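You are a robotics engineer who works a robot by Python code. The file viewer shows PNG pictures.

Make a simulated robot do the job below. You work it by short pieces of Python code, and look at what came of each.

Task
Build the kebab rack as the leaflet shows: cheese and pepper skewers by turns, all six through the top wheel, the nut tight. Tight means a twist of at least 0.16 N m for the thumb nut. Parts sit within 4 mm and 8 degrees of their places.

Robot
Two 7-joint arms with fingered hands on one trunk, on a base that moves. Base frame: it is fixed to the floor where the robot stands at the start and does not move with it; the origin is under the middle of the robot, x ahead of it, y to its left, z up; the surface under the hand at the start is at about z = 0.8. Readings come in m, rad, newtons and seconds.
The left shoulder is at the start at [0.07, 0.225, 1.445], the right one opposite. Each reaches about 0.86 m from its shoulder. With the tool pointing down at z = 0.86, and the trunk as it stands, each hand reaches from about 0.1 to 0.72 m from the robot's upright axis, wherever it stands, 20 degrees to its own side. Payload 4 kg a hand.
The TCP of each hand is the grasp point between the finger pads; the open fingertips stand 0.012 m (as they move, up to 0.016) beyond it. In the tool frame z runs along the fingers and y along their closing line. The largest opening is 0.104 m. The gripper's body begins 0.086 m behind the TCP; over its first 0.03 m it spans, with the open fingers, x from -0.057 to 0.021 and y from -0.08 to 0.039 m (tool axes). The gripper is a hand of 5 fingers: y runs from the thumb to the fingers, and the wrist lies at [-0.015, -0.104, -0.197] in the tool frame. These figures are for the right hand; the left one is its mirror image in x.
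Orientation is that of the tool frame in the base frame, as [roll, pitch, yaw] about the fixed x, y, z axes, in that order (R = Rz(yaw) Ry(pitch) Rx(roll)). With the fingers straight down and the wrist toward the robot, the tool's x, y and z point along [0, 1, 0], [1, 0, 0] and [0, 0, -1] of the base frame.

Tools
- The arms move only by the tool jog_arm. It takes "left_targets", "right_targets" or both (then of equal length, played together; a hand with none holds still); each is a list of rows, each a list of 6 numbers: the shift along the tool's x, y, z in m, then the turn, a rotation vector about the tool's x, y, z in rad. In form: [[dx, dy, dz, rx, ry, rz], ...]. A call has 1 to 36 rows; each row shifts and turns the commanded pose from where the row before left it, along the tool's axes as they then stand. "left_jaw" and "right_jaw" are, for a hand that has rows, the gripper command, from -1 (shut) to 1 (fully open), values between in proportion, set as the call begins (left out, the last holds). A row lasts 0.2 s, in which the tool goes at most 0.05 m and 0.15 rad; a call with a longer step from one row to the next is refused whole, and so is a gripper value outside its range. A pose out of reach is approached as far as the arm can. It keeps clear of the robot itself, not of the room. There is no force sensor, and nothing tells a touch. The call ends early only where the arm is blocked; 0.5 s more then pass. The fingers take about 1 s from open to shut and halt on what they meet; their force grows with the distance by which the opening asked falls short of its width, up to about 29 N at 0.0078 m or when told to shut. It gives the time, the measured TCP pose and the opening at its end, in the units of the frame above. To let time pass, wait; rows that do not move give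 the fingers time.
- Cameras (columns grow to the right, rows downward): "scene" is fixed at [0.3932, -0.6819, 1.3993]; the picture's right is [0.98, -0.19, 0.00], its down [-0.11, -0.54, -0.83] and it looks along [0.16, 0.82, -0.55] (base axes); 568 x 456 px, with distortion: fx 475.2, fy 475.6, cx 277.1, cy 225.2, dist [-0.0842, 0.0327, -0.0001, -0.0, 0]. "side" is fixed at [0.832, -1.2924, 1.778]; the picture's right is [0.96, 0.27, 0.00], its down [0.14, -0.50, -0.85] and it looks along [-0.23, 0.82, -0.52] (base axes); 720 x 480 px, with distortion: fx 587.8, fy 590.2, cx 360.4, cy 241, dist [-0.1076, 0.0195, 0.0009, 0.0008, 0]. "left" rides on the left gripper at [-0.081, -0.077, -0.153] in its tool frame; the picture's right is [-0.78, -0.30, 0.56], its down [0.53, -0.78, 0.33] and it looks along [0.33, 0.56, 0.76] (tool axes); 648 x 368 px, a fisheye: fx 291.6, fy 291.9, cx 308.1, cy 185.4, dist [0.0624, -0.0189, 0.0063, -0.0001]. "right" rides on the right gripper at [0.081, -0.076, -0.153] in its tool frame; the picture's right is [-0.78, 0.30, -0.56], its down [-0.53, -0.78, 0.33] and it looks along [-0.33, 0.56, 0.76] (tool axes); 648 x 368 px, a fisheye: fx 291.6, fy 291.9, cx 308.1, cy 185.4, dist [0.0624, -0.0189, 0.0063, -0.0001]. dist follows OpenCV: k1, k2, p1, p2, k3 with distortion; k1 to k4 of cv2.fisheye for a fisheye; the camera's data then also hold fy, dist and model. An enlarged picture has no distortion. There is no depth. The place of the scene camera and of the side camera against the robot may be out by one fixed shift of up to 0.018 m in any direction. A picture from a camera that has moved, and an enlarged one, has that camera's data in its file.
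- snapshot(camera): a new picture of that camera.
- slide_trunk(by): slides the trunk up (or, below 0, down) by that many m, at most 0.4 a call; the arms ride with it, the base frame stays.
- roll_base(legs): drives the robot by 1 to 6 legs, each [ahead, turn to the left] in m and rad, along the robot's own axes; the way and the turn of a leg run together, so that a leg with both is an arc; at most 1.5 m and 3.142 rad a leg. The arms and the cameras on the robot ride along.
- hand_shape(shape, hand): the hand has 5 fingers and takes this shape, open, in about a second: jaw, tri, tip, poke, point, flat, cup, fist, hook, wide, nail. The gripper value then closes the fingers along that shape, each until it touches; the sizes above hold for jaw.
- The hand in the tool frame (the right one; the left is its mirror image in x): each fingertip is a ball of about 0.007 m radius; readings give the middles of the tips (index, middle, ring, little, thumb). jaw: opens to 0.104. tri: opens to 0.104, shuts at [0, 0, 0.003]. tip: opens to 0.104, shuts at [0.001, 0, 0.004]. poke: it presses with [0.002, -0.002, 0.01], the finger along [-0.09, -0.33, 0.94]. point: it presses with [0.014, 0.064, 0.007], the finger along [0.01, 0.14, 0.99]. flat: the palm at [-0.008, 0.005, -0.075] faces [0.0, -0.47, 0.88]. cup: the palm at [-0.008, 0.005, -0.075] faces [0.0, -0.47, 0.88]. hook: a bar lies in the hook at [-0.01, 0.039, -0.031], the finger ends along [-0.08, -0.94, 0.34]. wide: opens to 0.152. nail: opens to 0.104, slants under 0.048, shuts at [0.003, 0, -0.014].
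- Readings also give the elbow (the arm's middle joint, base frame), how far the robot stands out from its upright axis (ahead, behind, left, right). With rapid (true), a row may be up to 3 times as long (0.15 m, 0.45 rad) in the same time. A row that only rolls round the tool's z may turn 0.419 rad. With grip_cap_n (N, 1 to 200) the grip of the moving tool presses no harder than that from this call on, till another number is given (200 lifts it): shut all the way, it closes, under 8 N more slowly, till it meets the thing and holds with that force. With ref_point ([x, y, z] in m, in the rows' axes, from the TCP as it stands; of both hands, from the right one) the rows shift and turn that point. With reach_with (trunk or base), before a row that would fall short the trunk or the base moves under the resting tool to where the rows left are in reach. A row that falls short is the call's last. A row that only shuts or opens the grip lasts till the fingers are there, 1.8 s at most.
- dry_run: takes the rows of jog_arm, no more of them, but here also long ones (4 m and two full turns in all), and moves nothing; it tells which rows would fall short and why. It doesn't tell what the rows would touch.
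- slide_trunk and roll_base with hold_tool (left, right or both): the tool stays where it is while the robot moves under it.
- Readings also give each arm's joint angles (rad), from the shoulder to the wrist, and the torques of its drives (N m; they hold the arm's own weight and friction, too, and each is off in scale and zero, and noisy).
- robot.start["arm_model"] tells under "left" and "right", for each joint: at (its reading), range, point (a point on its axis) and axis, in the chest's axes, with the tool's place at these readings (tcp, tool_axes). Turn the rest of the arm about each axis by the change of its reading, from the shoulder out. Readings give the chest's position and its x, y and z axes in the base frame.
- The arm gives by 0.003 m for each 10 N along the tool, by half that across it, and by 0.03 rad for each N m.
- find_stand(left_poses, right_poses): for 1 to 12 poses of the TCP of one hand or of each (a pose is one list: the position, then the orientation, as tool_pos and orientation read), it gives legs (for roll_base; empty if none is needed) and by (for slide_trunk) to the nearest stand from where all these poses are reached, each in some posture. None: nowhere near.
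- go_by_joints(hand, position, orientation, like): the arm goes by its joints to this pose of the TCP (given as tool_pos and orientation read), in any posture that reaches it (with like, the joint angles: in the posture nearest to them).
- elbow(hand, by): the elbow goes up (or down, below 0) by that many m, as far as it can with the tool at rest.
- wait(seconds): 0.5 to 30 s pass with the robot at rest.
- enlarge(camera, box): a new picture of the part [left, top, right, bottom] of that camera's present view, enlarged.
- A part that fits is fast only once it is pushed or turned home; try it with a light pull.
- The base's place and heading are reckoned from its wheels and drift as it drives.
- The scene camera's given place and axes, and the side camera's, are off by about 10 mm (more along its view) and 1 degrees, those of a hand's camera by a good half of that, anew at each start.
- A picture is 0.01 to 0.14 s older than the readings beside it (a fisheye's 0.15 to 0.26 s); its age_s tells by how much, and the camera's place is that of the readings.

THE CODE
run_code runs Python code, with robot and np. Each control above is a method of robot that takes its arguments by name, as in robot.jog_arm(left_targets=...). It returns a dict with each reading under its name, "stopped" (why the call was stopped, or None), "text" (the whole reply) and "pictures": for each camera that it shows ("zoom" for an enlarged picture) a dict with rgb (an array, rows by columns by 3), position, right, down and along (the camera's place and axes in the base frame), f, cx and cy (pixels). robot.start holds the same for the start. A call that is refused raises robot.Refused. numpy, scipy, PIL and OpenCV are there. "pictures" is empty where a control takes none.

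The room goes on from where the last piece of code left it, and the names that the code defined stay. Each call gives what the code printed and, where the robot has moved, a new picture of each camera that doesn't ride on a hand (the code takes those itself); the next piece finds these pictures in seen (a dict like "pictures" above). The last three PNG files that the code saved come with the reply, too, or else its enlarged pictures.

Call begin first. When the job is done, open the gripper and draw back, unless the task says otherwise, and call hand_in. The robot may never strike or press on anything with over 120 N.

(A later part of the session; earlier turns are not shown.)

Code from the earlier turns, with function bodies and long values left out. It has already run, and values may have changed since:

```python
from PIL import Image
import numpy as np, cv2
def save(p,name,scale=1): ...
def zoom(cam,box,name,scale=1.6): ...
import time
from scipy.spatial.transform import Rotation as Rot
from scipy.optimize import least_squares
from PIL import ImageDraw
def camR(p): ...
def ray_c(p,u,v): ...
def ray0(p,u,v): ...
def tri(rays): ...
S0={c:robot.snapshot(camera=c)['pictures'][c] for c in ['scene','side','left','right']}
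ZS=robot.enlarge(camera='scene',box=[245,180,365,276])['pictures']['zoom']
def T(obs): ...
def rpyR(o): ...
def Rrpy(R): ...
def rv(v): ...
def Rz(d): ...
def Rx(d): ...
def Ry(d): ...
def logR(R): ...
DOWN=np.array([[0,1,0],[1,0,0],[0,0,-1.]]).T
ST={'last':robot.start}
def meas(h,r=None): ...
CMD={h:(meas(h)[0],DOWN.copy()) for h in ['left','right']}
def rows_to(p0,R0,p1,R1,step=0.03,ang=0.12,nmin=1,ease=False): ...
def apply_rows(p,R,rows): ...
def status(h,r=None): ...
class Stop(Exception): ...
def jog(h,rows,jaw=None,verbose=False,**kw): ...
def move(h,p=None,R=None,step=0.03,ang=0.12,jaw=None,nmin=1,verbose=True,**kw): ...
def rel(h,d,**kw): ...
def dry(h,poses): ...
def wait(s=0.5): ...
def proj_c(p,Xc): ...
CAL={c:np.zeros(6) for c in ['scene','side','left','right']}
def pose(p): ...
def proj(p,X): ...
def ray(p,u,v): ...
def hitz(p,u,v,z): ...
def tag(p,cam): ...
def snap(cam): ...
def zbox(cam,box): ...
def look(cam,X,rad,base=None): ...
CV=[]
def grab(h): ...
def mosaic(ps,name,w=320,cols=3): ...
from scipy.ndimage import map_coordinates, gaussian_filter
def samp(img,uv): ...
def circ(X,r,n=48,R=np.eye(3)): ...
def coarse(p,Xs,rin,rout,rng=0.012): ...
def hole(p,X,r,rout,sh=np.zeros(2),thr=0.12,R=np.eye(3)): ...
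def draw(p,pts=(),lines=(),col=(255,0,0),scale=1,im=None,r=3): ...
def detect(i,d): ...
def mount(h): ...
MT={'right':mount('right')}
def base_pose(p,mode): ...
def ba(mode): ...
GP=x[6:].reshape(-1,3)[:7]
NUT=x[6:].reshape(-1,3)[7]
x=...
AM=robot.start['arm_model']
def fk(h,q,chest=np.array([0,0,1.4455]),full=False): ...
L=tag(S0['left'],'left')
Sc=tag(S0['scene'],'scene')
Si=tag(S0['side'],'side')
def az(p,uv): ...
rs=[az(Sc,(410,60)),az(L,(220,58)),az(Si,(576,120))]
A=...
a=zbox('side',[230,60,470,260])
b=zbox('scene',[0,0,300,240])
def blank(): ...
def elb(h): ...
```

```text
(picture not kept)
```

```python
def jac(h,q,chest):
    p,R,pts,axs=fk(h,q,chest,True); J=np.vstack([np.cross(axs,p-pts).T,axs.T]); return p,R,J,pts
def sim(h,q,poses,chest=None,W=np.ones(7),trace=False):
    chest=np.array(ST['last']['chest position']) if chest is None else chest
    q=np.array(q,float); lo,hi=np.array(AM[h]['range']).T; tr=[]; worst=0
    for p1,R1 in poses:
        p0,R0=fk(h,q,chest); p1=np.array(p1,float); w=logR(R0.T@R1); n=max(1,int(np.linalg.norm(p1-p0)/0.01),int(np.linalg.norm(w)/0.04))
        for i in range(1,n+1):
            pt=p0+(p1-p0)*i/n; Rt=R0@rv(w*i/n)
            for it in range(6):
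                p,R,J,pts=jac(h,q,chest); e=np.r_[pt-p,logR(Rt@R.T)]
                if np.abs(e).max()<1e-4: break
                Jw=J*W; dq=W*(Jw.T@np.linalg.solve(Jw@Jw.T+1e-5*np.eye(6),e)); dq*=min(1,0.2/np.abs(dq).max()); q=np.clip(q+dq,lo+0.02,hi-0.02)
            worst=max(worst,np.linalg.norm(e[:3])); tr.append((q.copy(),pts[3].copy()))
    return (q,worst,tr) if trace else (q,worst)
for a,b in zip(CV[:-1],CV[1:]):
    a,b=a['base'],b['base']; q,w=sim('right',a['q'],[b['cmd']]); print(np.round(q-b['q'],2))
move('right',[0.50,-0.17,1.03],DOWN)
SH={}
for sh in ['tri','tip','nail','jaw']:
    r=robot.hand_shape(shape=sh,hand='right'); ST['last']=r; print(sh,'open',r['right_width'],r['right_fingertips'])
    ims=[]
    for w in [0.04,0.02,0.01]:
        r=jog('right',[[0]*6],jaw=2*w/0.104-1); r=wait(0.5); print('  ',w,r['right_width'],r['right_fingertips'])
        if w==0.02:
            X=meas('right')[0]+[0,0,0.035]; SH[sh]=[look('scene',X,0.10),look('left',X,0.09),look('right',X-[0,0,0.03],0.06)]
mosaic(sum([SH[s] for s in SH],[]),'a.png',380,3)
```

```text
[-0.03 -0.03  0.06 -0.01 -0.04  0.01 -0.05]
[ 0.    0.    0.01  0.    0.01 -0.   -0.02]
[ 0.    0.   -0.01  0.01  0.01  0.    0.  ]
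[ 0.    0.01 -0.01  0.01  0.01  0.    0.01]
[-0.01  0.    0.01  0.01 -0.03 -0.01  0.02]
[-0.04 -0.06  0.09  0.    0.01 -0.02 -0.11]
[-0.19 -0.2   0.3   0.01 -0.16  0.22 -0.24]
[-0.14 -0.12  0.38  0.01 -0.32 -0.07 -0.19]
[-0.05 -0.02  0.08  0.01 -0.06  0.   -0.06]
[ 0.    0.01 -0.    0.    0.    0.01  0.  ]
right t=37.3 p=[ 0.5012 -0.1709  1.0293] err_mm=[ 1.2 -0.9 -0.7] rot_deg=[-0.17 -0.15 -0.05] w=0.1039 q=[ 0.58  0.75 -1.06  1.94  0.29 -1.25  1.1 ]
tri open 0.102 [[0.0075, 0.0583, 0.0027], [-0.0091, 0.0588, 0.0039], [-0.0255, -0.0073, -0.0522], [-0.0368, -0.0088, -0.057], [-0.0003, -0.0584, 0.0022]]
   0.04 0.0395 [[0.0087, 0.0272, 0.004], [-0.0091, 0.0274, 0.0044], [-0.0254, -0.0078, -0.0555], [-0.0354, -0.0077, -0.0604], [-0.0001, -0.0276, 0.0021]]
   0.02 0.0174 [[0.0081, 0.0174, 0.0041], [-0.0084, 0.0167, 0.0034], [-0.0252, -0.0072, -0.0554], [-0.0364, -0.0084, -0.0621], [0.0001, -0.0182, 0.0029]]
   0.01 0.01 [[0.0075, 0.0117, 0.0036], [-0.009, 0.0124, 0.0041], [-0.025, -0.0076, -0.0545], [-0.0374, -0.0081, -0.0622], [0.0001, -0.0135, 0.0038]]
tip open 0.0966 [[0.0006, 0.0569, 0.0033], [-0.0091, -0.0025, -0.0461], [-0.025, -0.0076, -0.0545], [-0.0374, -0.0081, -0.0622], [-0.0002, -0.059, 0.0023]]
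   0.04 0.0396 [[0.0, 0.0272, 0.0042], [-0.0086, -0.004, -0.0468], [-0.025, -0.0076, -0.0545], [-0.0358, -0.0083, -0.0624], [0.0004, -0.0272, 0.0029]]
   0.02 0.0175 [[0.0006, 0.016, 0.0041], [-0.0088, -0.0038, -0.0463], [-0.0255, -0.007, -0.056], [-0.0365, -0.0087, -0.0625], [-0.0003, -0.0183, 0.0026]]
   0.01 0.0078 [[0.0011, 0.0123, 0.0042], [-0.0085, -0.0029, -0.0476], [-0.0252, -0.0074, -0.0546], [-0.0356, -0.0077, -0.0603], [0.0003, -0.0125, 0.0024]]
nail open 0.0976 [[-0.0006, 0.058, 0.0023], [-0.0085, -0.0029, -0.0476], [-0.0252, -0.0074, -0.0546], [-0.0356, -0.0077, -0.0603], [-0.0001, -0.0587, 0.0013]]
   0.04 0.0407 [[0.0016, 0.0263, -0.0133], [-0.0088, -0.003, -0.0469], [-0.0251, -0.0059, -0.0552], [-0.0364, -0.0083, -0.0608], [0.0019, -0.0285, -0.0149]]
   0.02 0.019 [[0.0026, 0.0174, -0.0124], [-0.0089, -0.0038, -0.047], [-0.0252, -0.0071, -0.0548], [-0.0355, -0.0082, -0.0623], [0.0015, -0.0182, -0.0153]]
   0.01 0.0089 [[0.0024, 0.0116, -0.0146], [-0.0095, -0.0036, -0.0474], [-0.0252, -0.0071, -0.0548], [-0.0375, -0.0078, -0.0622], [0.0024, -0.0132, -0.0156]]
jaw open 0.0918 [[0.005, 0.0578, 0.0032], [-0.0111, 0.0542, 0.0037], [-0.0277, 0.0497, 0.0027], [-0.0436, 0.048, -0.0143], [0.0012, -0.0579, 0.0023]]
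   0.04 0.04 [[0.0057, 0.0268, 0.0033], [-0.011, 0.0268, 0.0039], [-0.0271, 0.0267, -0.0002], [-0.0436, 0.0288, -0.0122], [-0.0001, -0.0277, 0.0037]]
   0.02 0.021 [[0.0058, 0.0168, 0.0043], [-0.0107, 0.017, 0.0037], [-0.0266, 0.018, 0.0009], [-0.0417, 0.0196, -0.0124], [-0.0009, -0.0189, 0.0033]]
   0.01 0.0094 [[0.0061, 0.0113, 0.0041], [-0.0106, 0.0117, 0.0043], [-0.0271, 0.013, -0.0004], [-0.0421, 0.0145, -0.0126], [-0.0005, -0.0123, 0.0031]]
at 64 s; pictures: scene, side, a.png
```

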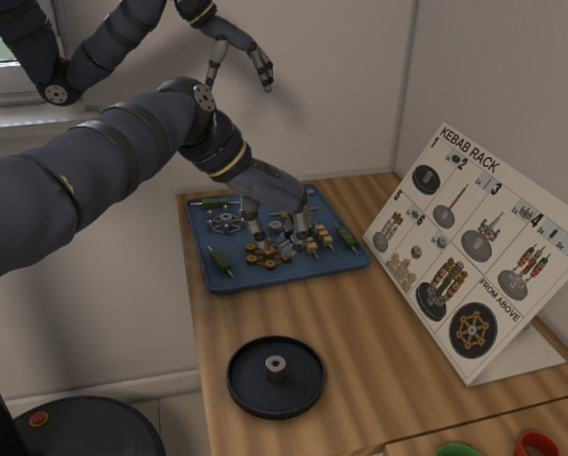

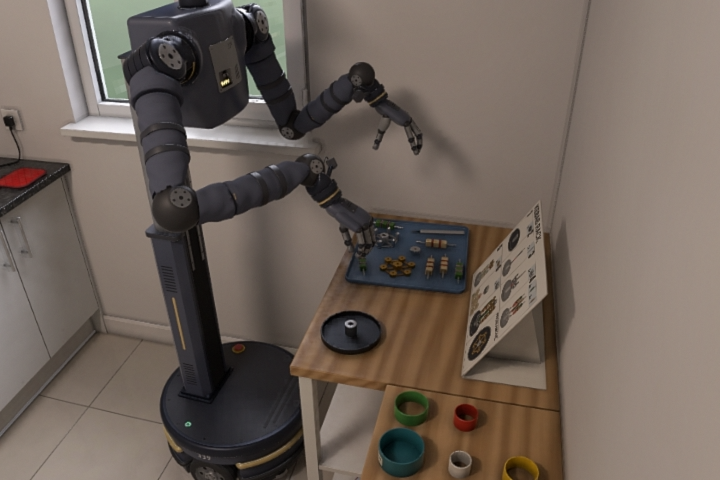

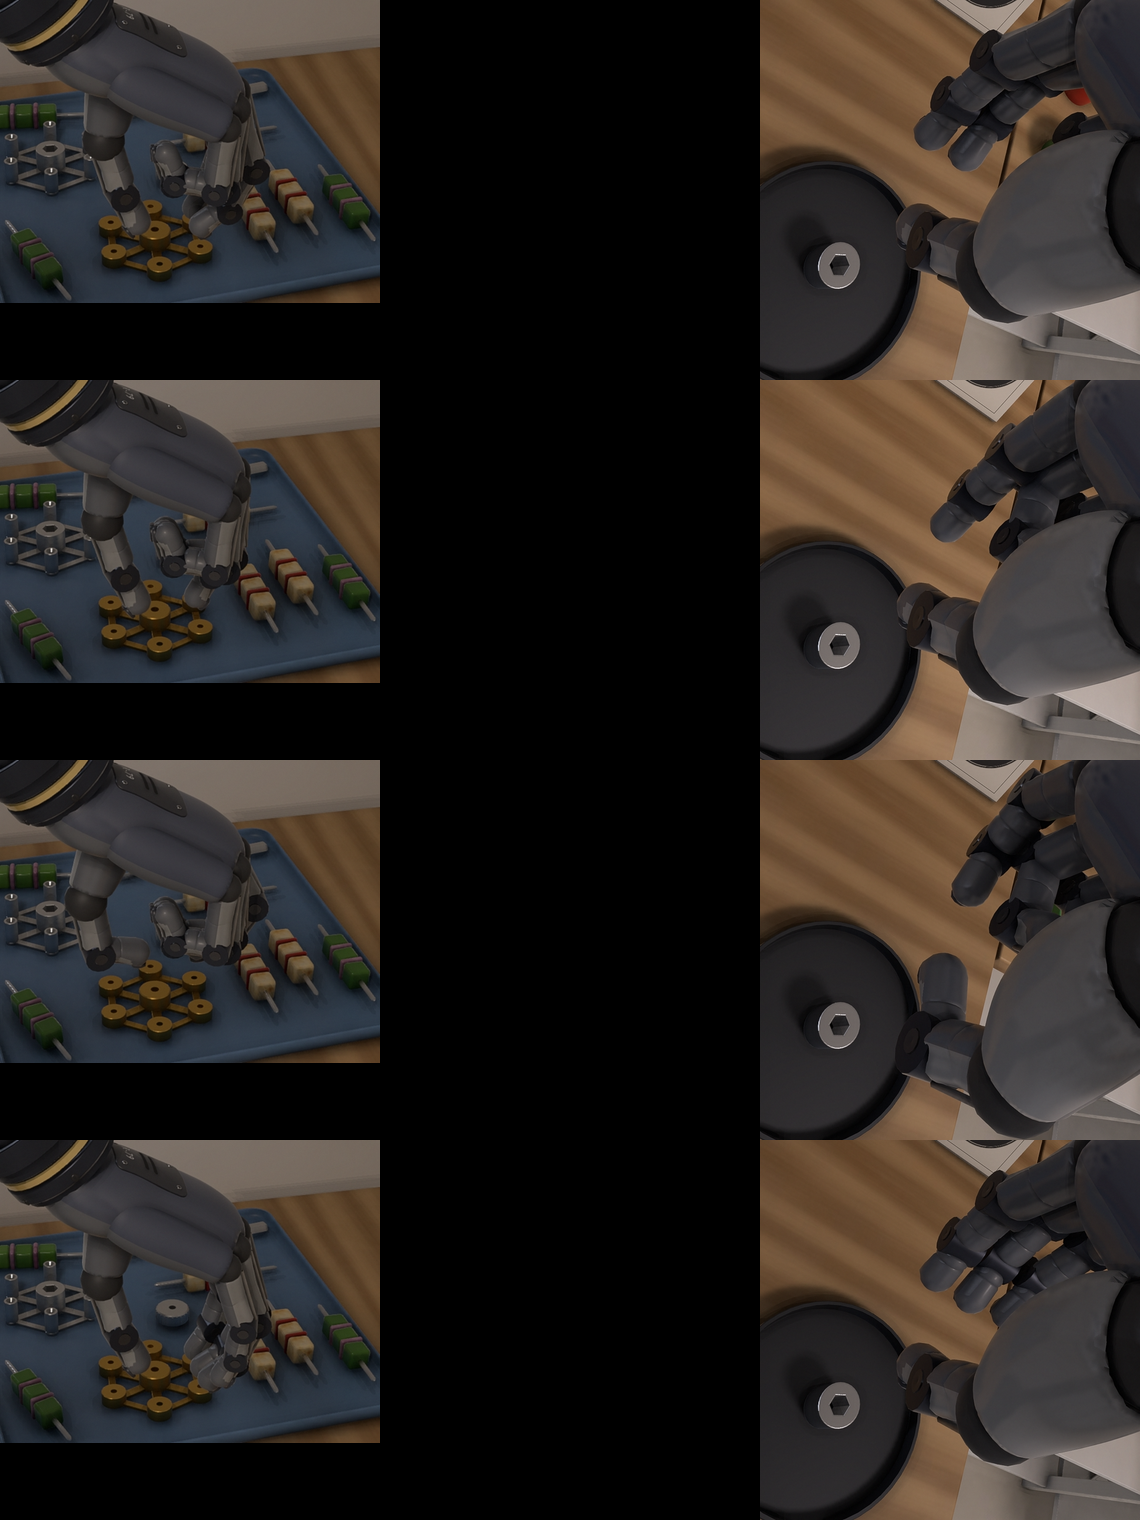

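```python
def _rvf(a,t):
    K=np.array([[0,-a[2],a[1]],[a[2],0,-a[0]],[-a[1],a[0],0]]); return np.eye(3)+np.sin(t)*K+(1-np.cos(t))*K@K
AX={h:np.array(AM[h]['axis'])/np.linalg.norm(AM[h]['axis'],axis=1)[:,None] for h in AM}; PT={h:np.array(AM[h]['point']) for h in AM}
def fk(h,q,chest=np.array([0,0,1.4455]),full=False):
    m=AM[h]; R=np.eye(3); t=np.zeros(3); pts=[];axs=[]
    for i in range(7):
        a=AX[h][i]; c=PT[h][i]; pts.append(R@c+t+chest); axs.append(R@a)
        Ri=_rvf(a,q[i]-m['at'][i]); t=R@(c-Ri@c)+t; R=R@Ri
    p=R@np.array(m['tcp'])+t+chest; Rt=R@np.array(m['tool_axes']).T
    return (p,Rt,np.array(pts),np.array(axs)) if full else (p,Rt)
def ik(h,p1,R1,cz,q0=None,ymax=0.33,tries=4,seed=0):
    lo,hi=np.array(AM[h]['range']).T; chest=np.array([0,0,cz]); rg=np.random.default_rng(seed); best=None; sg=1 if h=='left' else -1
    mid=(lo+hi)/2; half=(hi-lo)/2
    def res(q):
        p,R,pts,_=fk(h,q,chest,True); e=pts[3]
        return np.r_[(p-p1)*100,logR(R@R1.T)*30,0.3*((q-mid)/half)**3, (max(0,e[1]-ymax)*50 if h=='left' else 0), 20*max(0,0.24-sg*e[1])*(e[0]<0.25)]
    for t in range(tries):
        s=np.array(AM[h]['at']) if q0 is None else np.array(q0)
        if t: s=s+rg.normal(0,[.3,.3,.5,.3,1,.8,1.3])
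        o=least_squares(res,np.clip(s,lo+.06,hi-.06),bounds=(lo+.05,hi-.05),max_nfev=50)
        if best is None or o.cost<best.cost: best=o
    p,R,pts,_=fk(h,best.x,chest,True); ok=np.linalg.norm(p-p1)<0.002 and np.linalg.norm(logR(R@R1.T))<0.01
    return ok,best.x,pts[3],np.min(np.minimum(best.x-lo,hi-best.x))
def graspR(h,d,n,al):
    "d: rod axis to its top; n: unit normal from the rod to the hand; al: lean to the top end (deg)"
    a=np.radians(al); d=np.array(d,float); n=np.array(n,float)
    z=-np.cos(a)*n-np.sin(a)*d; e=np.cos(a)*d-np.sin(a)*n; x=e if h=='right' else -e
    return np.array([x,np.cross(z,x),z]).T
def hdir(deg): return np.array([np.cos(np.radians(deg)),np.sin(np.radians(deg)),0])
C0=np.array([0.497,-0.213,0.0]); UP=np.array([0,0,1.])
t0=time.time()
for h in ['right','left']:
  for al in [0,45]:
    for cz in [1.40,1.25]:
        s=''
        for ph in range(0,360,30):
            ok,q,e,m=ik(h,C0+0.042*hdir(ph)+[0,0,0.94],graspR(h,UP,hdir(ph),al),cz,tries=2)
            s+=f" {ph}:{m:.2f}" if ok else f" {ph}:--"
        print(h,al,cz,s)
print(time.time()-t0); blank()
```

```text
right 0 1.4  0:-- 30:-- 60:-- 90:-- 120:-- 150:-- 180:0.54 210:0.74 240:1.19 270:0.64 300:-- 330:--
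right 0 1.25  0:-- 30:-- 60:-- 90:-- 120:-- 150:-- 180:-- 210:0.46 240:0.66 270:0.76 300:0.31 330:--
right 45 1.4  0:-- 30:-- 60:-- 90:-- 120:-- 150:0.05 180:0.47 210:0.56 240:0.68 270:0.98 300:0.76 330:--
right 45 1.25  0:-- 30:-- 60:-- 90:-- 120:-- 150:-- 180:0.29 210:0.14 240:0.28 270:0.64 300:0.77 330:0.58
left 0 1.4  0:-- 30:-- 60:-- 90:-- 120:-- 150:-- 180:-- 210:-- 240:-- 270:-- 300:-- 330:--
left 0 1.25  0:-- 30:-- 60:0.37 90:0.52 120:-- 150:-- 180:-- 210:-- 240:-- 270:-- 300:-- 330:--
left 45 1.4  0:-- 30:-- 60:0.45 90:0.50 120:0.39 150:-- 180:-- 210:-- 240:-- 270:-- 300:-- 330:--
left 45 1.25  0:-- 30:0.24 60:0.60 90:0.57 120:0.36 150:0.06 180:-- 210:-- 240:-- 270:-- 300:-- 330:--
46.23521423339844
at 64 s; pictures: a.png
```

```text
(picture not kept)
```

```python
def elbow(h,by):
    r=robot.elbow(hand=h,by=by); ST['last']=r; print(status(h),elb(h),r['stopped'])
def check(h,poses,v=True):
    q,w,tr=sim(h,ST['last'][h+'_joint angles'],poses,trace=True); E=np.array([t[1] for t in tr]); Q=np.array([t[0] for t in tr]); lo,hi=np.array(AM[h]['range']).T
    if v: print(f"sim {h}: short {w*1000:.1f} mm; elbow y {E[:,1].min():.3f}..{E[:,1].max():.3f} z min {E[:,2].min():.3f}; margin {np.minimum(Q-lo,hi-Q).min(0).round(2)} end q {q.round(2)} elbow {E[-1]}")
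    return w,E
jog('right',[[0]*6],jaw=1)
move('right',[0.45,-0.33,1.08],DOWN); elbow('right',-0.05)
lposes=[([0.52,0.20,1.03],DOWN),([0.52,0.17,0.94],DOWN),([0.52,0.15,0.93],Rz(-30)@DOWN),([0.55,0.10,0.95],Rz(-60)@DOWN),([0.52,0.15,0.95],Rx(-25)@Rz(-30)@DOWN),
([0.53,0.10,0.93],DOWN),([0.53,0.08,0.93],Rx(20)@DOWN),([0.55,0.17,0.95],Rz(25)@DOWN),([0.57,0.14,0.95],Ry(20)@DOWN),([0.50,0.16,0.96],Ry(-20)@DOWN)]
check('left',lposes); print(dry('left',lposes)['text']); blank()
```

```text
right t=70.6 p=[ 0.4487 -0.3309  1.0807] err_mm=[-1.3 -0.9  0.7] rot_deg=[-0.06 -0.26  0.01] w=0.0954 q=[ 0.46  1.34 -0.94  2.14  0.55 -0.9   1.06]
right t=72.1 p=[ 0.4498 -0.33    1.0799] err_mm=[-0.2 -0.  -0.1] rot_deg=[-0.17 -0.15 -0.05] w=0.0954 q=[ 0.07  1.19 -0.46  2.13  0.57 -1.    0.86] elbow [0.0956, -0.5275, 1.3139] out [0.581, 0.27, 0.362, 0.607] None
sim left: short 0.0 mm; elbow y 0.165..0.342 z min 1.115; margin [0.96 0.24 1.99 0.43 1.72 0.39 2.27] end q [-0.19  0.01 -0.16  1.8  -0.25 -0.63  0.27] elbow [0.0278 0.2246 1.1174]
every row is in reach
left fingertips at the last pose, as now bent (base frame): [[0.556, 0.154, 0.977], [0.557, 0.171, 0.977], [0.557, 0.188, 0.981], [0.547, 0.203, 0.998], [0.446, 0.16, 0.938]]
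at 73 s; pictures: scene, side, a.png
```

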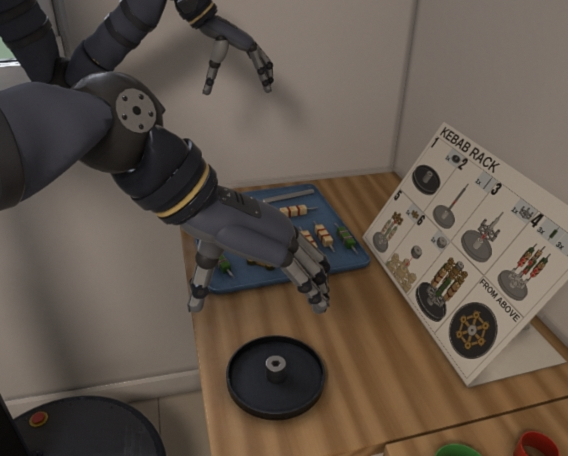

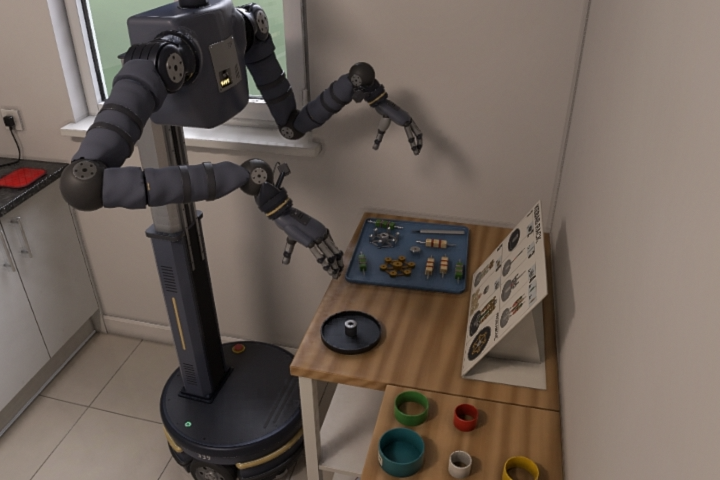

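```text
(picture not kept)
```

```python
def elbow(h,by,v=False):
    r=robot.elbow(hand=h,by=by); ST['last']=r
    if v or r['stopped']: print(status(h),elb(h),r['stopped'])
YMAX=0.325
def lmove(p=None,R=None,seg=0.08,sang=0.35,verbose=True,**kw):
    h='left'; p0,R0=CMD[h]; p1=p0 if p is None else np.array(p,float); R1=R0 if R is None else R
    w=logR(R0.T@R1); n=max(1,int(np.ceil(np.linalg.norm(p1-p0)/seg)),int(np.ceil(np.linalg.norm(w)/sang)))
    for i in range(1,n+1):
        pt,Rt=p0+(p1-p0)*i/n,R0@rv(w*i/n)
        for k in range(6):
            sh,E=check(h,[(pt,Rt)],False)
            if E[:,1].max()<=YMAX or E[-1,1]<=E[0,1]+1e-3: break
            e0=ST['last']['left_elbow'][1]; elbow(h,-0.012)
            if ST['last']['left_elbow'][1]>e0-0.002: break
        sh,E=check(h,[(pt,Rt)],False)
        if E[-1,1]>YMAX+0.02 and E[-1,1]>E[0,1]: raise Stop(f'left elbow would go to {E[-1]}')
        if sh>0.004: raise Stop(f'left would fall short {sh}')
        move(h,pt,Rt,verbose=False,**kw)
        if ST['last']['stands out'][2]>0.41: raise Stop('left near wall '+elb(h))
    if verbose: print(status(h),elb(h))
elbow('right',-0.15,True)
NR=len(CV)
for p,R_ in lposes[:-1]+[([0.53,0.18,0.97],Ry(-12)@DOWN)]:
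    lmove(p,R_); grab('left')
mosaic([d['z'][0] for d in CV[NR:]],'a.png',200,5)
```

```text
right t=76.4 p=[ 0.4496 -0.3295  1.0798] err_mm=[-0.4  0.5 -0.2] rot_deg=[-0.06 -0.03 -0.05] w=0.0954 q=[-0.11  0.56  0.1   2.13  0.48 -1.35  0.23] elbow [0.0578, -0.4045, 1.1667] out [0.581, 0.27, 0.362, 0.475] None
left t=78.4 p=[0.5212 0.2005 1.0303] err_mm=[1.2 0.5 0.3] rot_deg=[ 0.06  0.15 -0.1 ] w=0.1040 q=[ 0.14  0.22 -0.22  1.88  0.09 -1.34  0.28] elbow [0.1358, 0.2969, 1.1299] out [0.597, 0.27, 0.358, 0.476]
left t=81.5 p=[0.5197 0.169  0.9418] err_mm=[-0.3 -1.   1.8] rot_deg=[ 0.06  0.03 -0.1 ] w=0.1040 q=[ 0.11  0.23 -0.36  1.65  0.   -1.08  0.42] elbow [0.1285, 0.2932, 1.1249] out [0.596, 0.27, 0.36, 0.476]
left t=86.7 p=[0.5204 0.1491 0.931 ] err_mm=[ 0.4 -0.9  1. ] rot_deg=[ 0.17  0.07 -0.07] w=0.1040 q=[ 0.16  0.25 -0.31  1.54  0.44 -1.   -0.27] elbow [0.1414, 0.3006, 1.1304] out [0.602, 0.27, 0.368, 0.476]
left t=90.0 p=[0.5515 0.0998 0.9496] err_mm=[ 1.5 -0.2 -0.4] rot_deg=[ 0.19 -0.03 -0.15] w=0.1040 q=[ 0.43  0.26 -0.48  1.3   0.85 -1.1  -0.78] elbow [0.2207, 0.3023, 1.1611] out [0.627, 0.27, 0.375, 0.476]
left t=93.6 p=[0.5207 0.1515 0.9496] err_mm=[ 0.7  1.5 -0.4] rot_deg=[ 0.05 -0.32  0.  ] w=0.1040 q=[ 0.13  0.3  -0.16  1.44  1.09 -0.91 -0.57] elbow [0.1333, 0.3209, 1.1339] out [0.602, 0.27, 0.385, 0.476]
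left t=97.1 p=[0.5311 0.0995 0.9313] err_mm=[ 1.1 -0.5  1.3] rot_deg=[0.17 0.09 0.41] w=0.1040 q=[ 0.17  0.07 -0.43  1.53 -0.16 -1.07  0.49] elbow [0.142, 0.2373, 1.1225] out [0.607, 0.27, 0.308, 0.476]
left t=99.4 p=[0.5324 0.0791 0.9316] err_mm=[ 2.4 -0.9  1.6] rot_deg=[0.05 0.03 0.2 ] w=0.1040 q=[ 0.3   0.01 -0.7   1.37 -0.46 -1.29  0.65] elbow [0.1812, 0.2171, 1.1342] out [0.607, 0.27, 0.308, 0.477]
left t=102.9 p=[0.55   0.1689 0.9522] err_mm=[ 0.  -1.1  2.2] rot_deg=[-0.19  0.01  0.28] w=0.1040 q=[ 0.28  0.22 -0.55  1.53 -0.2  -1.3   1.02] elbow [0.1783, 0.2912, 1.1352] out [0.618, 0.27, 0.362, 0.476]
left t=106.3 p=[0.57   0.1399 0.9508] err_mm=[ 0.  -0.1  0.8] rot_deg=[ 0.06 -0.03  0.07] w=0.1040 q=[ 0.55  0.2  -0.56  1.22  0.3  -1.35  0.45] elbow [0.2535, 0.2764, 1.1772] out [0.655, 0.27, 0.354, 0.476]
left t=110.8 p=[0.5307 0.1798 0.9713] err_mm=[ 0.7 -0.2  1.3] rot_deg=[ 0.06 -0.07 -0.16] w=0.1040 q=[ 0.05  0.32 -0.41  1.76 -0.11 -0.91  0.57] elbow [0.1016, 0.3225, 1.1314] out [0.601, 0.27, 0.394, 0.476]
at 112 s; pictures: scene, side, a.png
```

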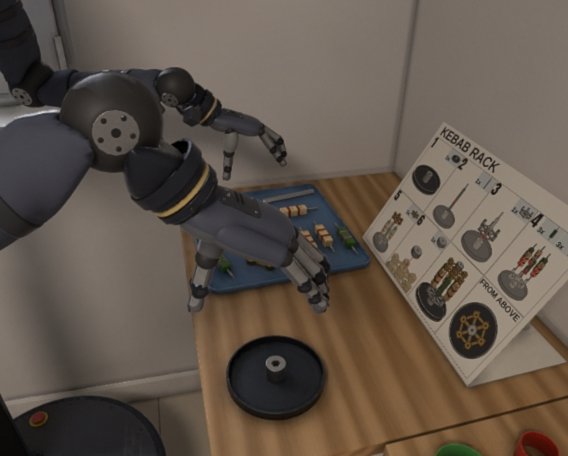

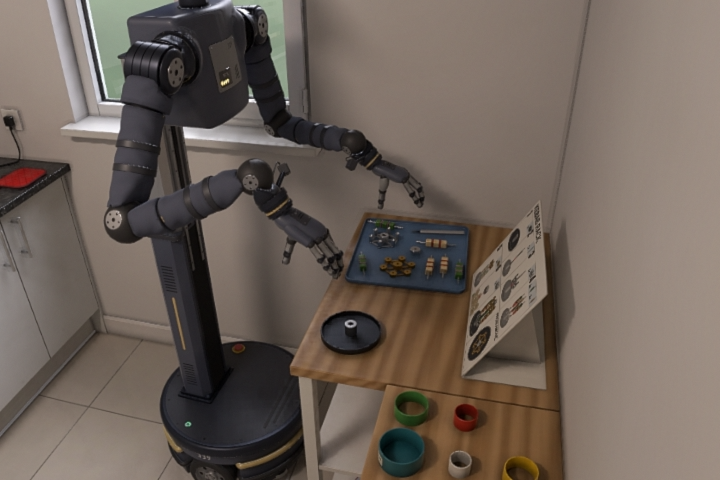

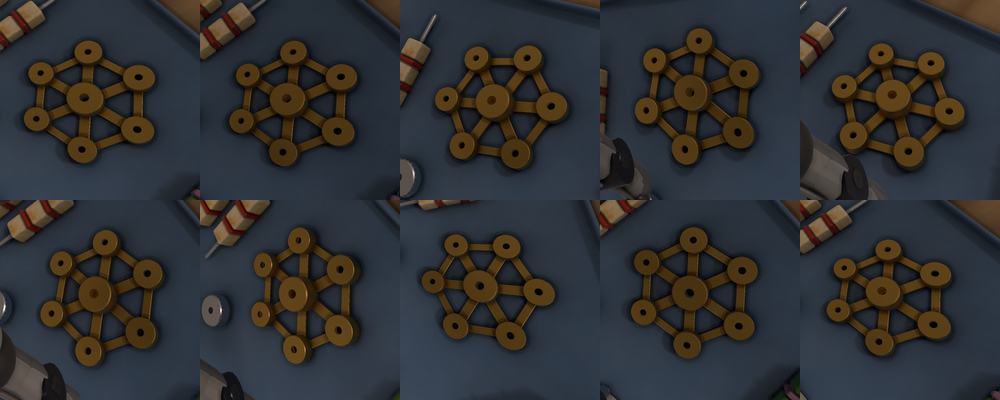

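```python
lmove([0.53,0.18,1.10],DOWN)
SOC=np.array([0.497,-0.214,0.84])
dposes=[([0.47,-0.27,0.96],DOWN),([0.49,-0.25,0.92],Rz(30)@DOWN),([0.53,-0.23,0.93],Rz(70)@DOWN),([0.50,-0.26,0.93],Rx(30)@Rz(45)@DOWN),([0.47,-0.24,0.93],Rz(-30)@DOWN),([0.47,-0.21,0.95],Rz(-50)@Rx(20)@DOWN)]
check('right',dposes); print(dry('right',dposes)['text'][:200])
ND=len(CV)
for p,R_ in dposes:
    move('right',p,R_,verbose=False); grab('right'); print(status('right'))
move('right',[0.42,-0.36,1.10],DOWN); wait()
FX={}
for c in ['scene','side']:
    b=snap(c); FX[c]={'base':b,'z':[look(c,GP[0],0.09,b),look(c,NUT,0.08 if c=='scene' else .12,b),look(c,SOC,0.06 if c=='scene' else .12,b),look(c,[0.478,0.235,0.83],0.09,b)]}
mosaic([d['z'][2] for d in CV[ND:]]+[FX['scene']['z'][2],FX['side']['z'][2]],'a.png',320,4)
```

```text
left t=117.2 p=[0.5319 0.1804 1.1001] err_mm=[1.9 0.4 0.1] rot_deg=[-0.17 -0.15  0.13] w=0.1040 q=[ 0.28  0.25 -0.29  1.98  0.12 -1.55  0.36] elbow [0.1759, 0.3017, 1.143] out [0.607, 0.27, 0.367, 0.476]
sim right: short 0.0 mm; elbow y -0.408..-0.150 z min 1.114; margin [0.97 0.17 2.03 0.39 1.12 0.67 1.74] end q [-0.18 -0.23  0.06  1.85 -0.48 -0.97  0.94] elbow [ 0.0314 -0.1503  1.1249]
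every row is in reach
right fingertips at the last pose, as now bent (base frame): [[0.514, -0.251, 0.949], [0.502, -0.261, 0.942], [0.49, -0.272, 0.94], [0.472, -0.284, 0.953], [0.434, -0.164, 0.948]
right t=120.0 p=[ 0.4706 -0.2708  0.9587] err_mm=[ 0.6 -0.8 -1.3] rot_deg=[-0.17 -0.15 -0.05] w=0.0954 q=[-0.09  0.37 -0.12  1.85  0.21 -1.06  0.24]
right t=122.5 p=[ 0.492  -0.2508  0.9193] err_mm=[ 2.  -0.8 -0.7] rot_deg=[-0.17  0.07 -0.25] w=0.0954 q=[ 0.08  0.56 -0.34  1.58  0.73 -0.86 -0.3 ]
right t=125.0 p=[ 0.5303 -0.23    0.9304] err_mm=[0.3 0.  0.4] rot_deg=[ 0.05 -0.14  0.03] w=0.0954 q=[ 0.45  0.55 -0.55  1.19  1.29 -1.1  -1.19]
right t=128.0 p=[ 0.5006 -0.2609  0.9283] err_mm=[ 0.6 -0.9 -1.7] rot_deg=[ 0.15 -0.08  0.12] w=0.0954 q=[ 0.22  0.53 -0.2   1.06  1.76 -1.08 -1.27]
right t=132.2 p=[ 0.4716 -0.2392  0.9291] err_mm=[ 1.6  0.8 -0.9] rot_deg=[ 0.32 -0.01 -0.07] w=0.0954 q=[-0.06  0.16 -0.22  1.76 -0.32 -1.2   0.83]
right t=134.6 p=[ 0.4714 -0.2106  0.9496] err_mm=[ 1.4 -0.6 -0.4] rot_deg=[0.19 0.24 0.27] w=0.0954 q=[-0.12  0.21 -0.31  1.85 -0.37 -1.17  1.42]
right t=137.0 p=[ 0.4205 -0.3594  1.0975] err_mm=[ 0.5  0.6 -2.5] rot_deg=[ 0.11 -0.21  0.18] w=0.0954 q=[-0.34  1.14  0.04  2.22  0.67 -1.03  0.67]
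at 139 s; pictures: scene, side, a.png
```

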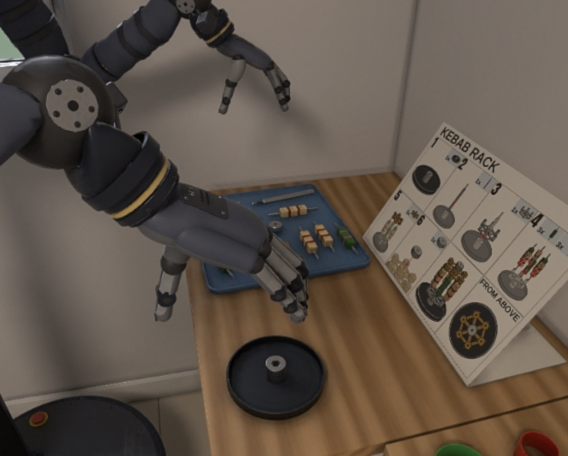

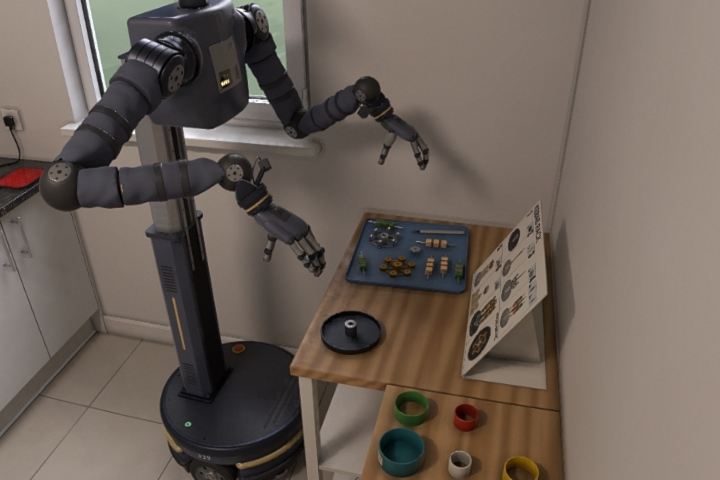

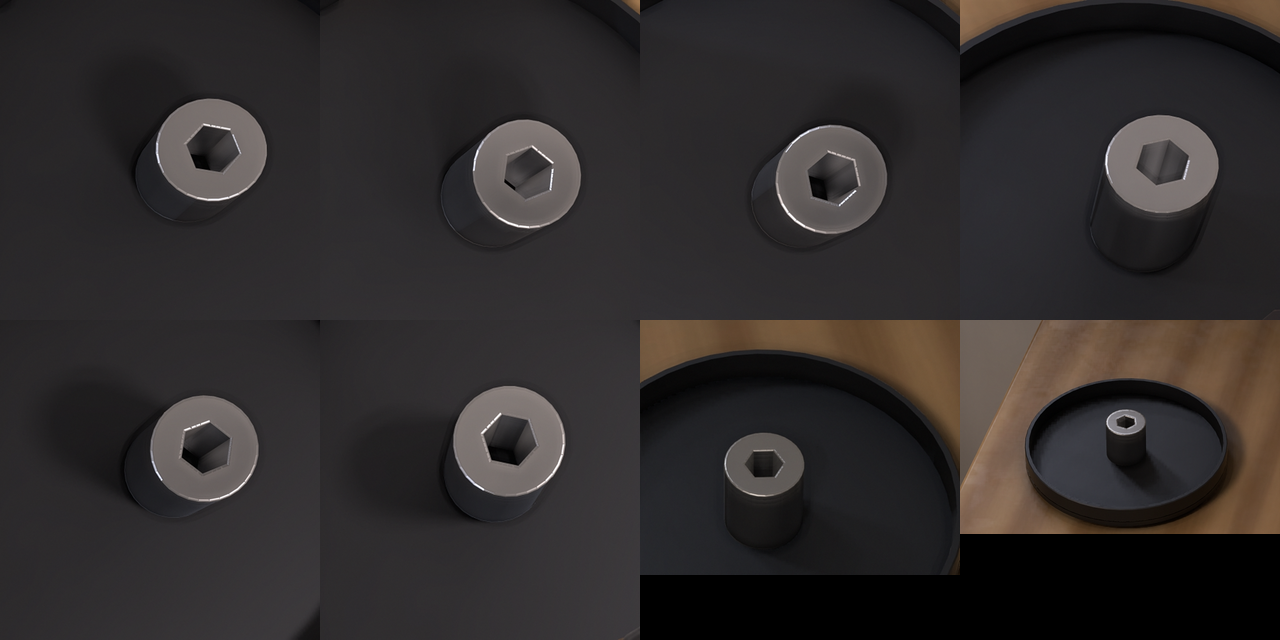

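```python
def backp(p,uv,z):
    o,R=pose(p); uv=np.asarray(uv,float); d=np.c_[(uv[:,0]-p['cx'])/p['f'],(uv[:,1]-p['cy'])/p['f'],np.ones(len(uv))]@R.T
    return o+d*((z-o[2])/d[:,2])[:,None]
def fitcirc(P,fs=0.0002):
    c=P[:,:2].mean(0); o=least_squares(lambda x:np.linalg.norm(P[:,:2]-x[:2],axis=1)-x[2],[*c,np.linalg.norm(P[:,:2]-c,axis=1).mean()],loss='cauchy',f_scale=fs); return o.x
def socket(p,X):
    g=gaussian_filter(p['rgb'].astype(float).mean(2),0.8); c=proj(p,X)[0]; px=p['f']/np.linalg.norm(X-pose(p)[0])
    yy,xx=np.mgrid[:g.shape[0],:g.shape[1]]; near=np.hypot(xx-c[0],yy-c[1])<0.028*px
    thr=(np.percentile(g[near],93)+np.percentile(g[near],40))/2
    cs,hi=cv2.findContours(((g>thr)&near).astype('uint8'),cv2.RETR_CCOMP,cv2.CHAIN_APPROX_NONE)
    k=int(np.argmax([cv2.contourArea(c) for c in cs])); x=fitcirc(backp(p,cs[k][:,0],X[2]))
    return proj(p,[x[0],x[1],X[2]])[0],x[2]
MT['left']=mount('left'); MT['left']=(np.array([-0.081,-0.077,-0.153]),MT['left'][1])
WM=0.7
def tool_of(p):
    "best guess of the tool pose at a picture"
    t,Rm=MT[p['cam']]; pm,Rme=p['meas']; Rp=camR(p)@Rm.T; pp=np.array(p['position'])-Rp@t
    return WM*pm+(1-WM)*pp, Rme@rv((1-WM)*logR(Rme.T@Rp))
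def pose0(p):
    if p['cam'] in MT and 'meas' in p:
        t,Rm=MT[p['cam']]; pt,Rt=tool_of(p); return pt+Rt@t,Rt@Rm
    return np.array(p['position'],float),camR(p)
def pose(p):
    if 'pose' in p: return p['pose']
    c=CAL[p['cam']]; o,R=pose0(p); return o+R@c[:3],R@rv(c[3:])
CAL['right']=np.array([0.0067,-0.0026,0.0128,0.0018,-0.0035,-0.0103]); GP=x[6:].reshape(-1,3)[:7]
OBS=[]
for i,d in enumerate(CV):
    if i<ND: OBS+=detect(i,d)
    if i>=ND or i==NR-1:
        c,r_=socket(d['z'][2],SOC); OBS.append((i,d['z'][2],8,c,r_))
def coarse(p,Xs,rin,rout,rng=0.022):
    g=gaussian_filter(p['rgb'].astype(float)[...,0],1.0)
    ins=np.concatenate([proj(p,circ(X,rin*0.6,8)) for X in Xs]); outs=np.concatenate([proj(p,circ(X,rout,12)) for X in Xs])
    px=p['f']/np.linalg.norm(Xs[0]-pose(p)[0]); m=rng*px; st=max(1,0.0005*px)
    s=np.arange(-m,m,st); D=np.stack(np.meshgrid(s,s),-1).reshape(-1,1,2)
    so=samp(g,outs[None]+D); sc=so.mean(1)-samp(g,ins[None]+D).mean(1)-0.5*so.std(1)
    return D[np.argmax(sc),0]
ZS=tag(ZS,'scene')
OBS+=detect(100,{'z':[ZS,ZS]}); OBS+=detect(101,FX['side'])
for i,c in [(100,'scene'),(101,'side')]:
    cc,r_=socket(FX[c]['z'][2],SOC); OBS.append((i,FX[c]['z'][2],8,cc,r_))
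for i in sorted(set(o[0] for o in OBS)): print(i,[(o[2],round(float(o[4])*1000,1)) for o in OBS if o[0]==i])
blank()
```

```text
[-0.0817 -0.0761 -0.1533] [0.0007 0.0009 0.0009]
0 [(0, 3.5), (1, 2.7), (2, 2.7), (3, 2.7), (4, 2.7), (5, 2.7), (6, 2.7), (7, 3.4)]
1 [(0, 3.5), (1, 2.7), (2, 2.7), (3, 2.7), (4, 2.7), (5, 2.7), (6, 2.7), (7, 3.4)]
2 [(0, 3.5), (1, 2.7), (2, 2.7), (3, 2.7), (4, 2.7), (5, 2.7), (6, 2.7), (7, 3.3)]
3 [(0, 3.5), (1, 2.7), (2, 2.7), (3, 2.7), (4, 2.6), (5, 2.6), (6, 2.7), (7, 3.3)]
4 [(0, 3.5), (1, 2.7), (3, 2.7), (4, 2.7), (5, 2.7), (6, 2.7), (7, 3.3)]
5 [(0, 3.5), (1, 2.7), (2, 2.7), (4, 2.7), (5, 2.7), (6, 2.7), (7, 3.3)]
6 [(0, 3.5), (1, 2.7), (2, 2.7), (3, 2.7), (4, 2.7), (5, 2.7), (6, 2.7), (7, 3.4)]
7 [(0, 3.5), (1, 2.7), (2, 2.7), (3, 2.7), (4, 2.7), (5, 2.7), (6, 2.7), (7, 3.4)]
8 [(0, 3.5), (1, 2.7), (2, 2.7), (3, 2.7), (4, 2.7), (5, 2.7), (6, 2.7), (7, 3.3)]
9 [(0, 3.5), (1, 2.7), (2, 2.7), (3, 2.7), (4, 2.7), (5, 2.7), (6, 2.7), (7, 3.4)]
10 [(0, 3.5), (1, 2.7), (2, 2.7), (3, 2.7), (4, 2.7), (5, 2.7), (6, 2.7), (7, 3.5), (8, 14.8)]
11 [(0, 3.5), (1, 2.7), (2, 2.7), (3, 2.7), (4, 2.6), (5, 2.6), (6, 2.6), (7, 3.3)]
12 [(0, 3.5), (1, 2.7), (2, 2.7), (3, 2.7), (4, 2.6), (5, 2.6), (6, 2.7), (7, 3.3)]
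13 [(0, 3.5), (1, 2.7), (2, 2.7), (3, 2.7), (4, 2.7), (5, 2.6), (6, 2.7), (7, 3.3)]
14 [(0, 3.5), (1, 2.7), (2, 2.7), (3, 2.7), (4, 2.6), (5, 2.6), (6, 2.7)]
15 [(0, 3.5), (1, 2.7), (2, 2.7), (3, 2.7), (4, 2.7), (5, 2.7), (6, 2.7)]
16 [(0, 3.5), (1, 2.7), (2, 2.7), (3, 2.7), (4, 2.5), (5, 2.7), (6, 2.7)]
17 [(0, 3.5), (1, 2.7), (2, 2.7), (3, 2.7), (4, 2.7), (5, 2.7), (6, 2.7), (7, 3.3)]
18 [(0, 3.5), (1, 2.7), (2, 2.6), (3, 2.6), (4, 2.6), (5, 2.6), (6, 2.6), (7, 3.3)]
19 [(0, 3.5), (1, 2.7), (2, 2.6), (3, 2.7), (4, 2.6), (5, 2.6), (6, 2.6), (7, 3.3)]
20 [(0, 3.5), (1, 2.7), (2, 2.7), (3, 2.7), (4, 2.6), (5, 2.6), (6, 2.7), (7, 3.3)]
21 [(8, 14.8)]
22 [(8, 14.8)]
23 [(8, 14.8)]
24 [(8, 14.7)]
25 [(8, 14.8)]
26 [(8, 14.8)]
100 [(0, 3.7), (1, 2.9), (2, 2.9), (3, 2.8), (4, 2.8), (5, 2.9), (6, 2.9), (7, 3.6), (8, 14.6)]
101 [(0, 3.6), (1, 2.8), (2, 2.8), (3, 2.8), (4, 2.8), (5, 2.8), (6, 2.8), (7, 3.5), (8, 14.6)]
at 139 s; pictures: a.png
```

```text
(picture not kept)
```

```python
CAMS=['scene','side','left','right']
def bigba(OBS,X0,extra=False,sig=0.0005):
    views=sorted(set(o[0] for o in OBS if o[1]['cam'] in MT)); vi={v:i for i,v in enumerate(views)}; nv=len(views); nx=len(X0)
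    O=np.array([pose0(o[1])[0] for o in OBS]); RR=np.array([pose0(o[1])[1] for o in OBS]); D=np.array([ray_c(o[1],*o[3]) for o in OBS])
    ci=np.array([CAMS.index(o[1]['cam']) for o in OBS]); ki=np.array([o[2] for o in OBS]); vv=np.array([vi.get(o[0],nv) if o[1]['cam'] in MT else nv for o in OBS])
    sg=np.array([{'scene':1.5e-4,'side':2.5e-4}.get(o[1]['cam'],0.8e-4)*(o[5] if len(o)>5 else 1) for o in OBS])
    def un(x): return x[:24].reshape(4,6),x[24:24+3*nx].reshape(-1,3),x[24+3*nx:].reshape(-1,6)
    def res(x):
        C,X,V=un(x); V2=np.vstack([V,np.zeros(6)])
        o=O+np.einsum('nij,nj->ni',RR,C[ci,:3])+V2[vv,:3]; R=RR@Rot.from_rotvec(C[ci,3:]+V2[vv,3:]).as_matrix()
        r=np.cross(D,np.einsum('nij,ni->nj',R,X[ki]-o))/sg[:,None]
        return np.r_[r.ravel(),(V[:,:3]/sig).ravel(),(V[:,3:]/0.001).ravel(),(C[:,:3]/0.015).ravel(),(C[:,3:]/0.02).ravel()]
    o=least_squares(res,np.r_[np.concatenate([CAL[c] for c in CAMS]),X0.ravel(),np.zeros(6*nv)],x_scale=1e-3,loss='soft_l1',f_scale=2)
    C,X,V=un(o.x); r=o.fun[:3*len(OBS)].reshape(-1,3)*sg[:,None]*1000
    sd=np.sqrt(np.diag(np.linalg.inv(o.jac.T@o.jac)))
    for i,c in enumerate(CAMS): print(c,C[i],'sd',sd[6*i:6*i+3],'rms',np.sqrt((r[ci==i]**2).sum(1).mean()).round(3))
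    print('view noise',V.std(0)*1000,'max',np.abs(V).max(0)*1000)
    return C,X,V,views
C,X,V,views=bigba(OBS,np.vstack([GP,NUT,SOC]))
for i,c in enumerate(CAMS): CAL[c]=C[i]
GP=X[:7];NUT=X[7];SOC=X[8]; print(X); print(np.linalg.norm((GP[1:]-GP[0])[:,:2],axis=1))
print((V[:,:3]*1000).round(1).T)
blank()
```

```text
scene [ 0.0053  0.0039 -0.0095  0.0132  0.0088 -0.0081] sd [0.0017 0.0023 0.0021] rms 0.028
side [ 0.0012  0.0067 -0.0026  0.0012 -0.0027  0.0032] sd [0.0044 0.0051 0.0051] rms 0.058
left [-0.0011 -0.0035 -0.0026 -0.005   0.0004 -0.0039] sd [0.0005 0.0005 0.0005] rms 0.041
right [ 0.0048 -0.0004  0.0114  0.0084  0.0045 -0.0077] sd [0.0004 0.0004 0.0005] rms 0.028
view noise [0.3577 0.2195 0.3603 0.3078 0.3692 0.6249] max [0.9219 0.5377 0.8133 0.6695 0.8521 1.3125]
[[ 0.5445  0.1023  0.82  ]
 [ 0.5826  0.12    0.8151]
 [ 0.5788  0.0781  0.8151]
 [ 0.5407  0.0604  0.815 ]
 [ 0.5063  0.0846  0.815 ]
 [ 0.5101  0.1265  0.815 ]
 [ 0.5482  0.1442  0.8151]
 [ 0.5782  0.1954  0.82  ]
 [ 0.497  -0.2153  0.8378]]
[0.042 0.042 0.042 0.042 0.042 0.042]
[[-0.2 -0.5  0.1 -0.1  0.2 -0.7  0.1 -0.   0.5  0.4  0.2  0.2  0.5  0.5  0.2  0.1  0.1 -0.9 -0.1 -0.1 -0.7  0.1  0.1  0.2  0.1 -0.5 -0. ]
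 [ 0.1  0.3 -0.1  0.1  0.1  0.   0.   0.1 -0.1 -0.5  0.2 -0.2  0.4  0.4 -0.  -0.2 -0.3 -0.1  0.  -0.1 -0.1  0.   0.3 -0.3  0.1 -0.3  0.1]
 [-0.6 -0.   0.1  0.  -0.4  0.5 -0.3 -0.2  0.8 -0.2  0.3  0.1 -0.3 -0.5  0.8  0.8 -0.3 -0.  -0.3  0.  -0.   0.   0.  -0.   0.1 -0.  -0. ]]
at 139 s; pictures: a.png
```

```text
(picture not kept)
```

```python
def ortho(p,x0,x1,y0,y1,z,res=0.0004,grid=0.01):
    "top view: picture up = +x, picture left = +y"
    xs=np.arange(x1,x0,-res); ys=np.arange(y1,y0,-res); Y,X_=np.meshgrid(ys,xs)
    uv=proj(p,np.c_[X_.ravel(),Y.ravel(),np.full(X_.size,z)]).reshape(X_.shape+(2,)).astype('float32')
    im=Image.fromarray(cv2.remap(np.asarray(p['rgb']).astype('uint8'),uv[...,0],uv[...,1],cv2.INTER_CUBIC))
    if grid:
        d=ImageDraw.Draw(im)
        for x in np.arange(np.ceil(x0/grid)*grid,x1,grid):
            v=(x1-x)/res; d.line([0,v,6,v],fill=(255,255,0)); d.text((8,v-5),f'{x:.2f}',fill=(255,255,0))
        for y in np.arange(np.ceil(y0/grid)*grid,y1,grid):
            u=(y1-y)/res; d.line([u,0,u,6],fill=(255,255,0)); d.text((u-10,8),f'{y:.2f}',fill=(255,255,0))
    return im
move('right',[0.45,-0.40,1.0],Rz(45)@DOWN); elbow('right',-0.08); wait()
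TS=zbox('scene',[180,175,380,300]); TD=zbox('side',[335,205,485,305])
ortho(TS,0.37,0.78,-0.03,0.41,0.812,0.0005,0.05).save('a.png')
a=zbox('side',[280,110,360,170]); b=zbox('scene',[40,70,140,150]); mosaic([a,b],'b.png',560,2); print(a['rgb'].shape,b['rgb'].shape); SA,SB=a,b
```

```text
right t=142.7 p=[ 0.4514 -0.4     1.0002] err_mm=[ 1.4 -0.   0.2] rot_deg=[ 0.23  0.18 -0.18] w=0.0954 q=[ 0.04  1.11 -0.36  1.58  1.59 -0.8  -0.87]
(482, 720, 3) (453, 568, 3)
at 146 s; pictures: scene, side, a.png, b.png
```

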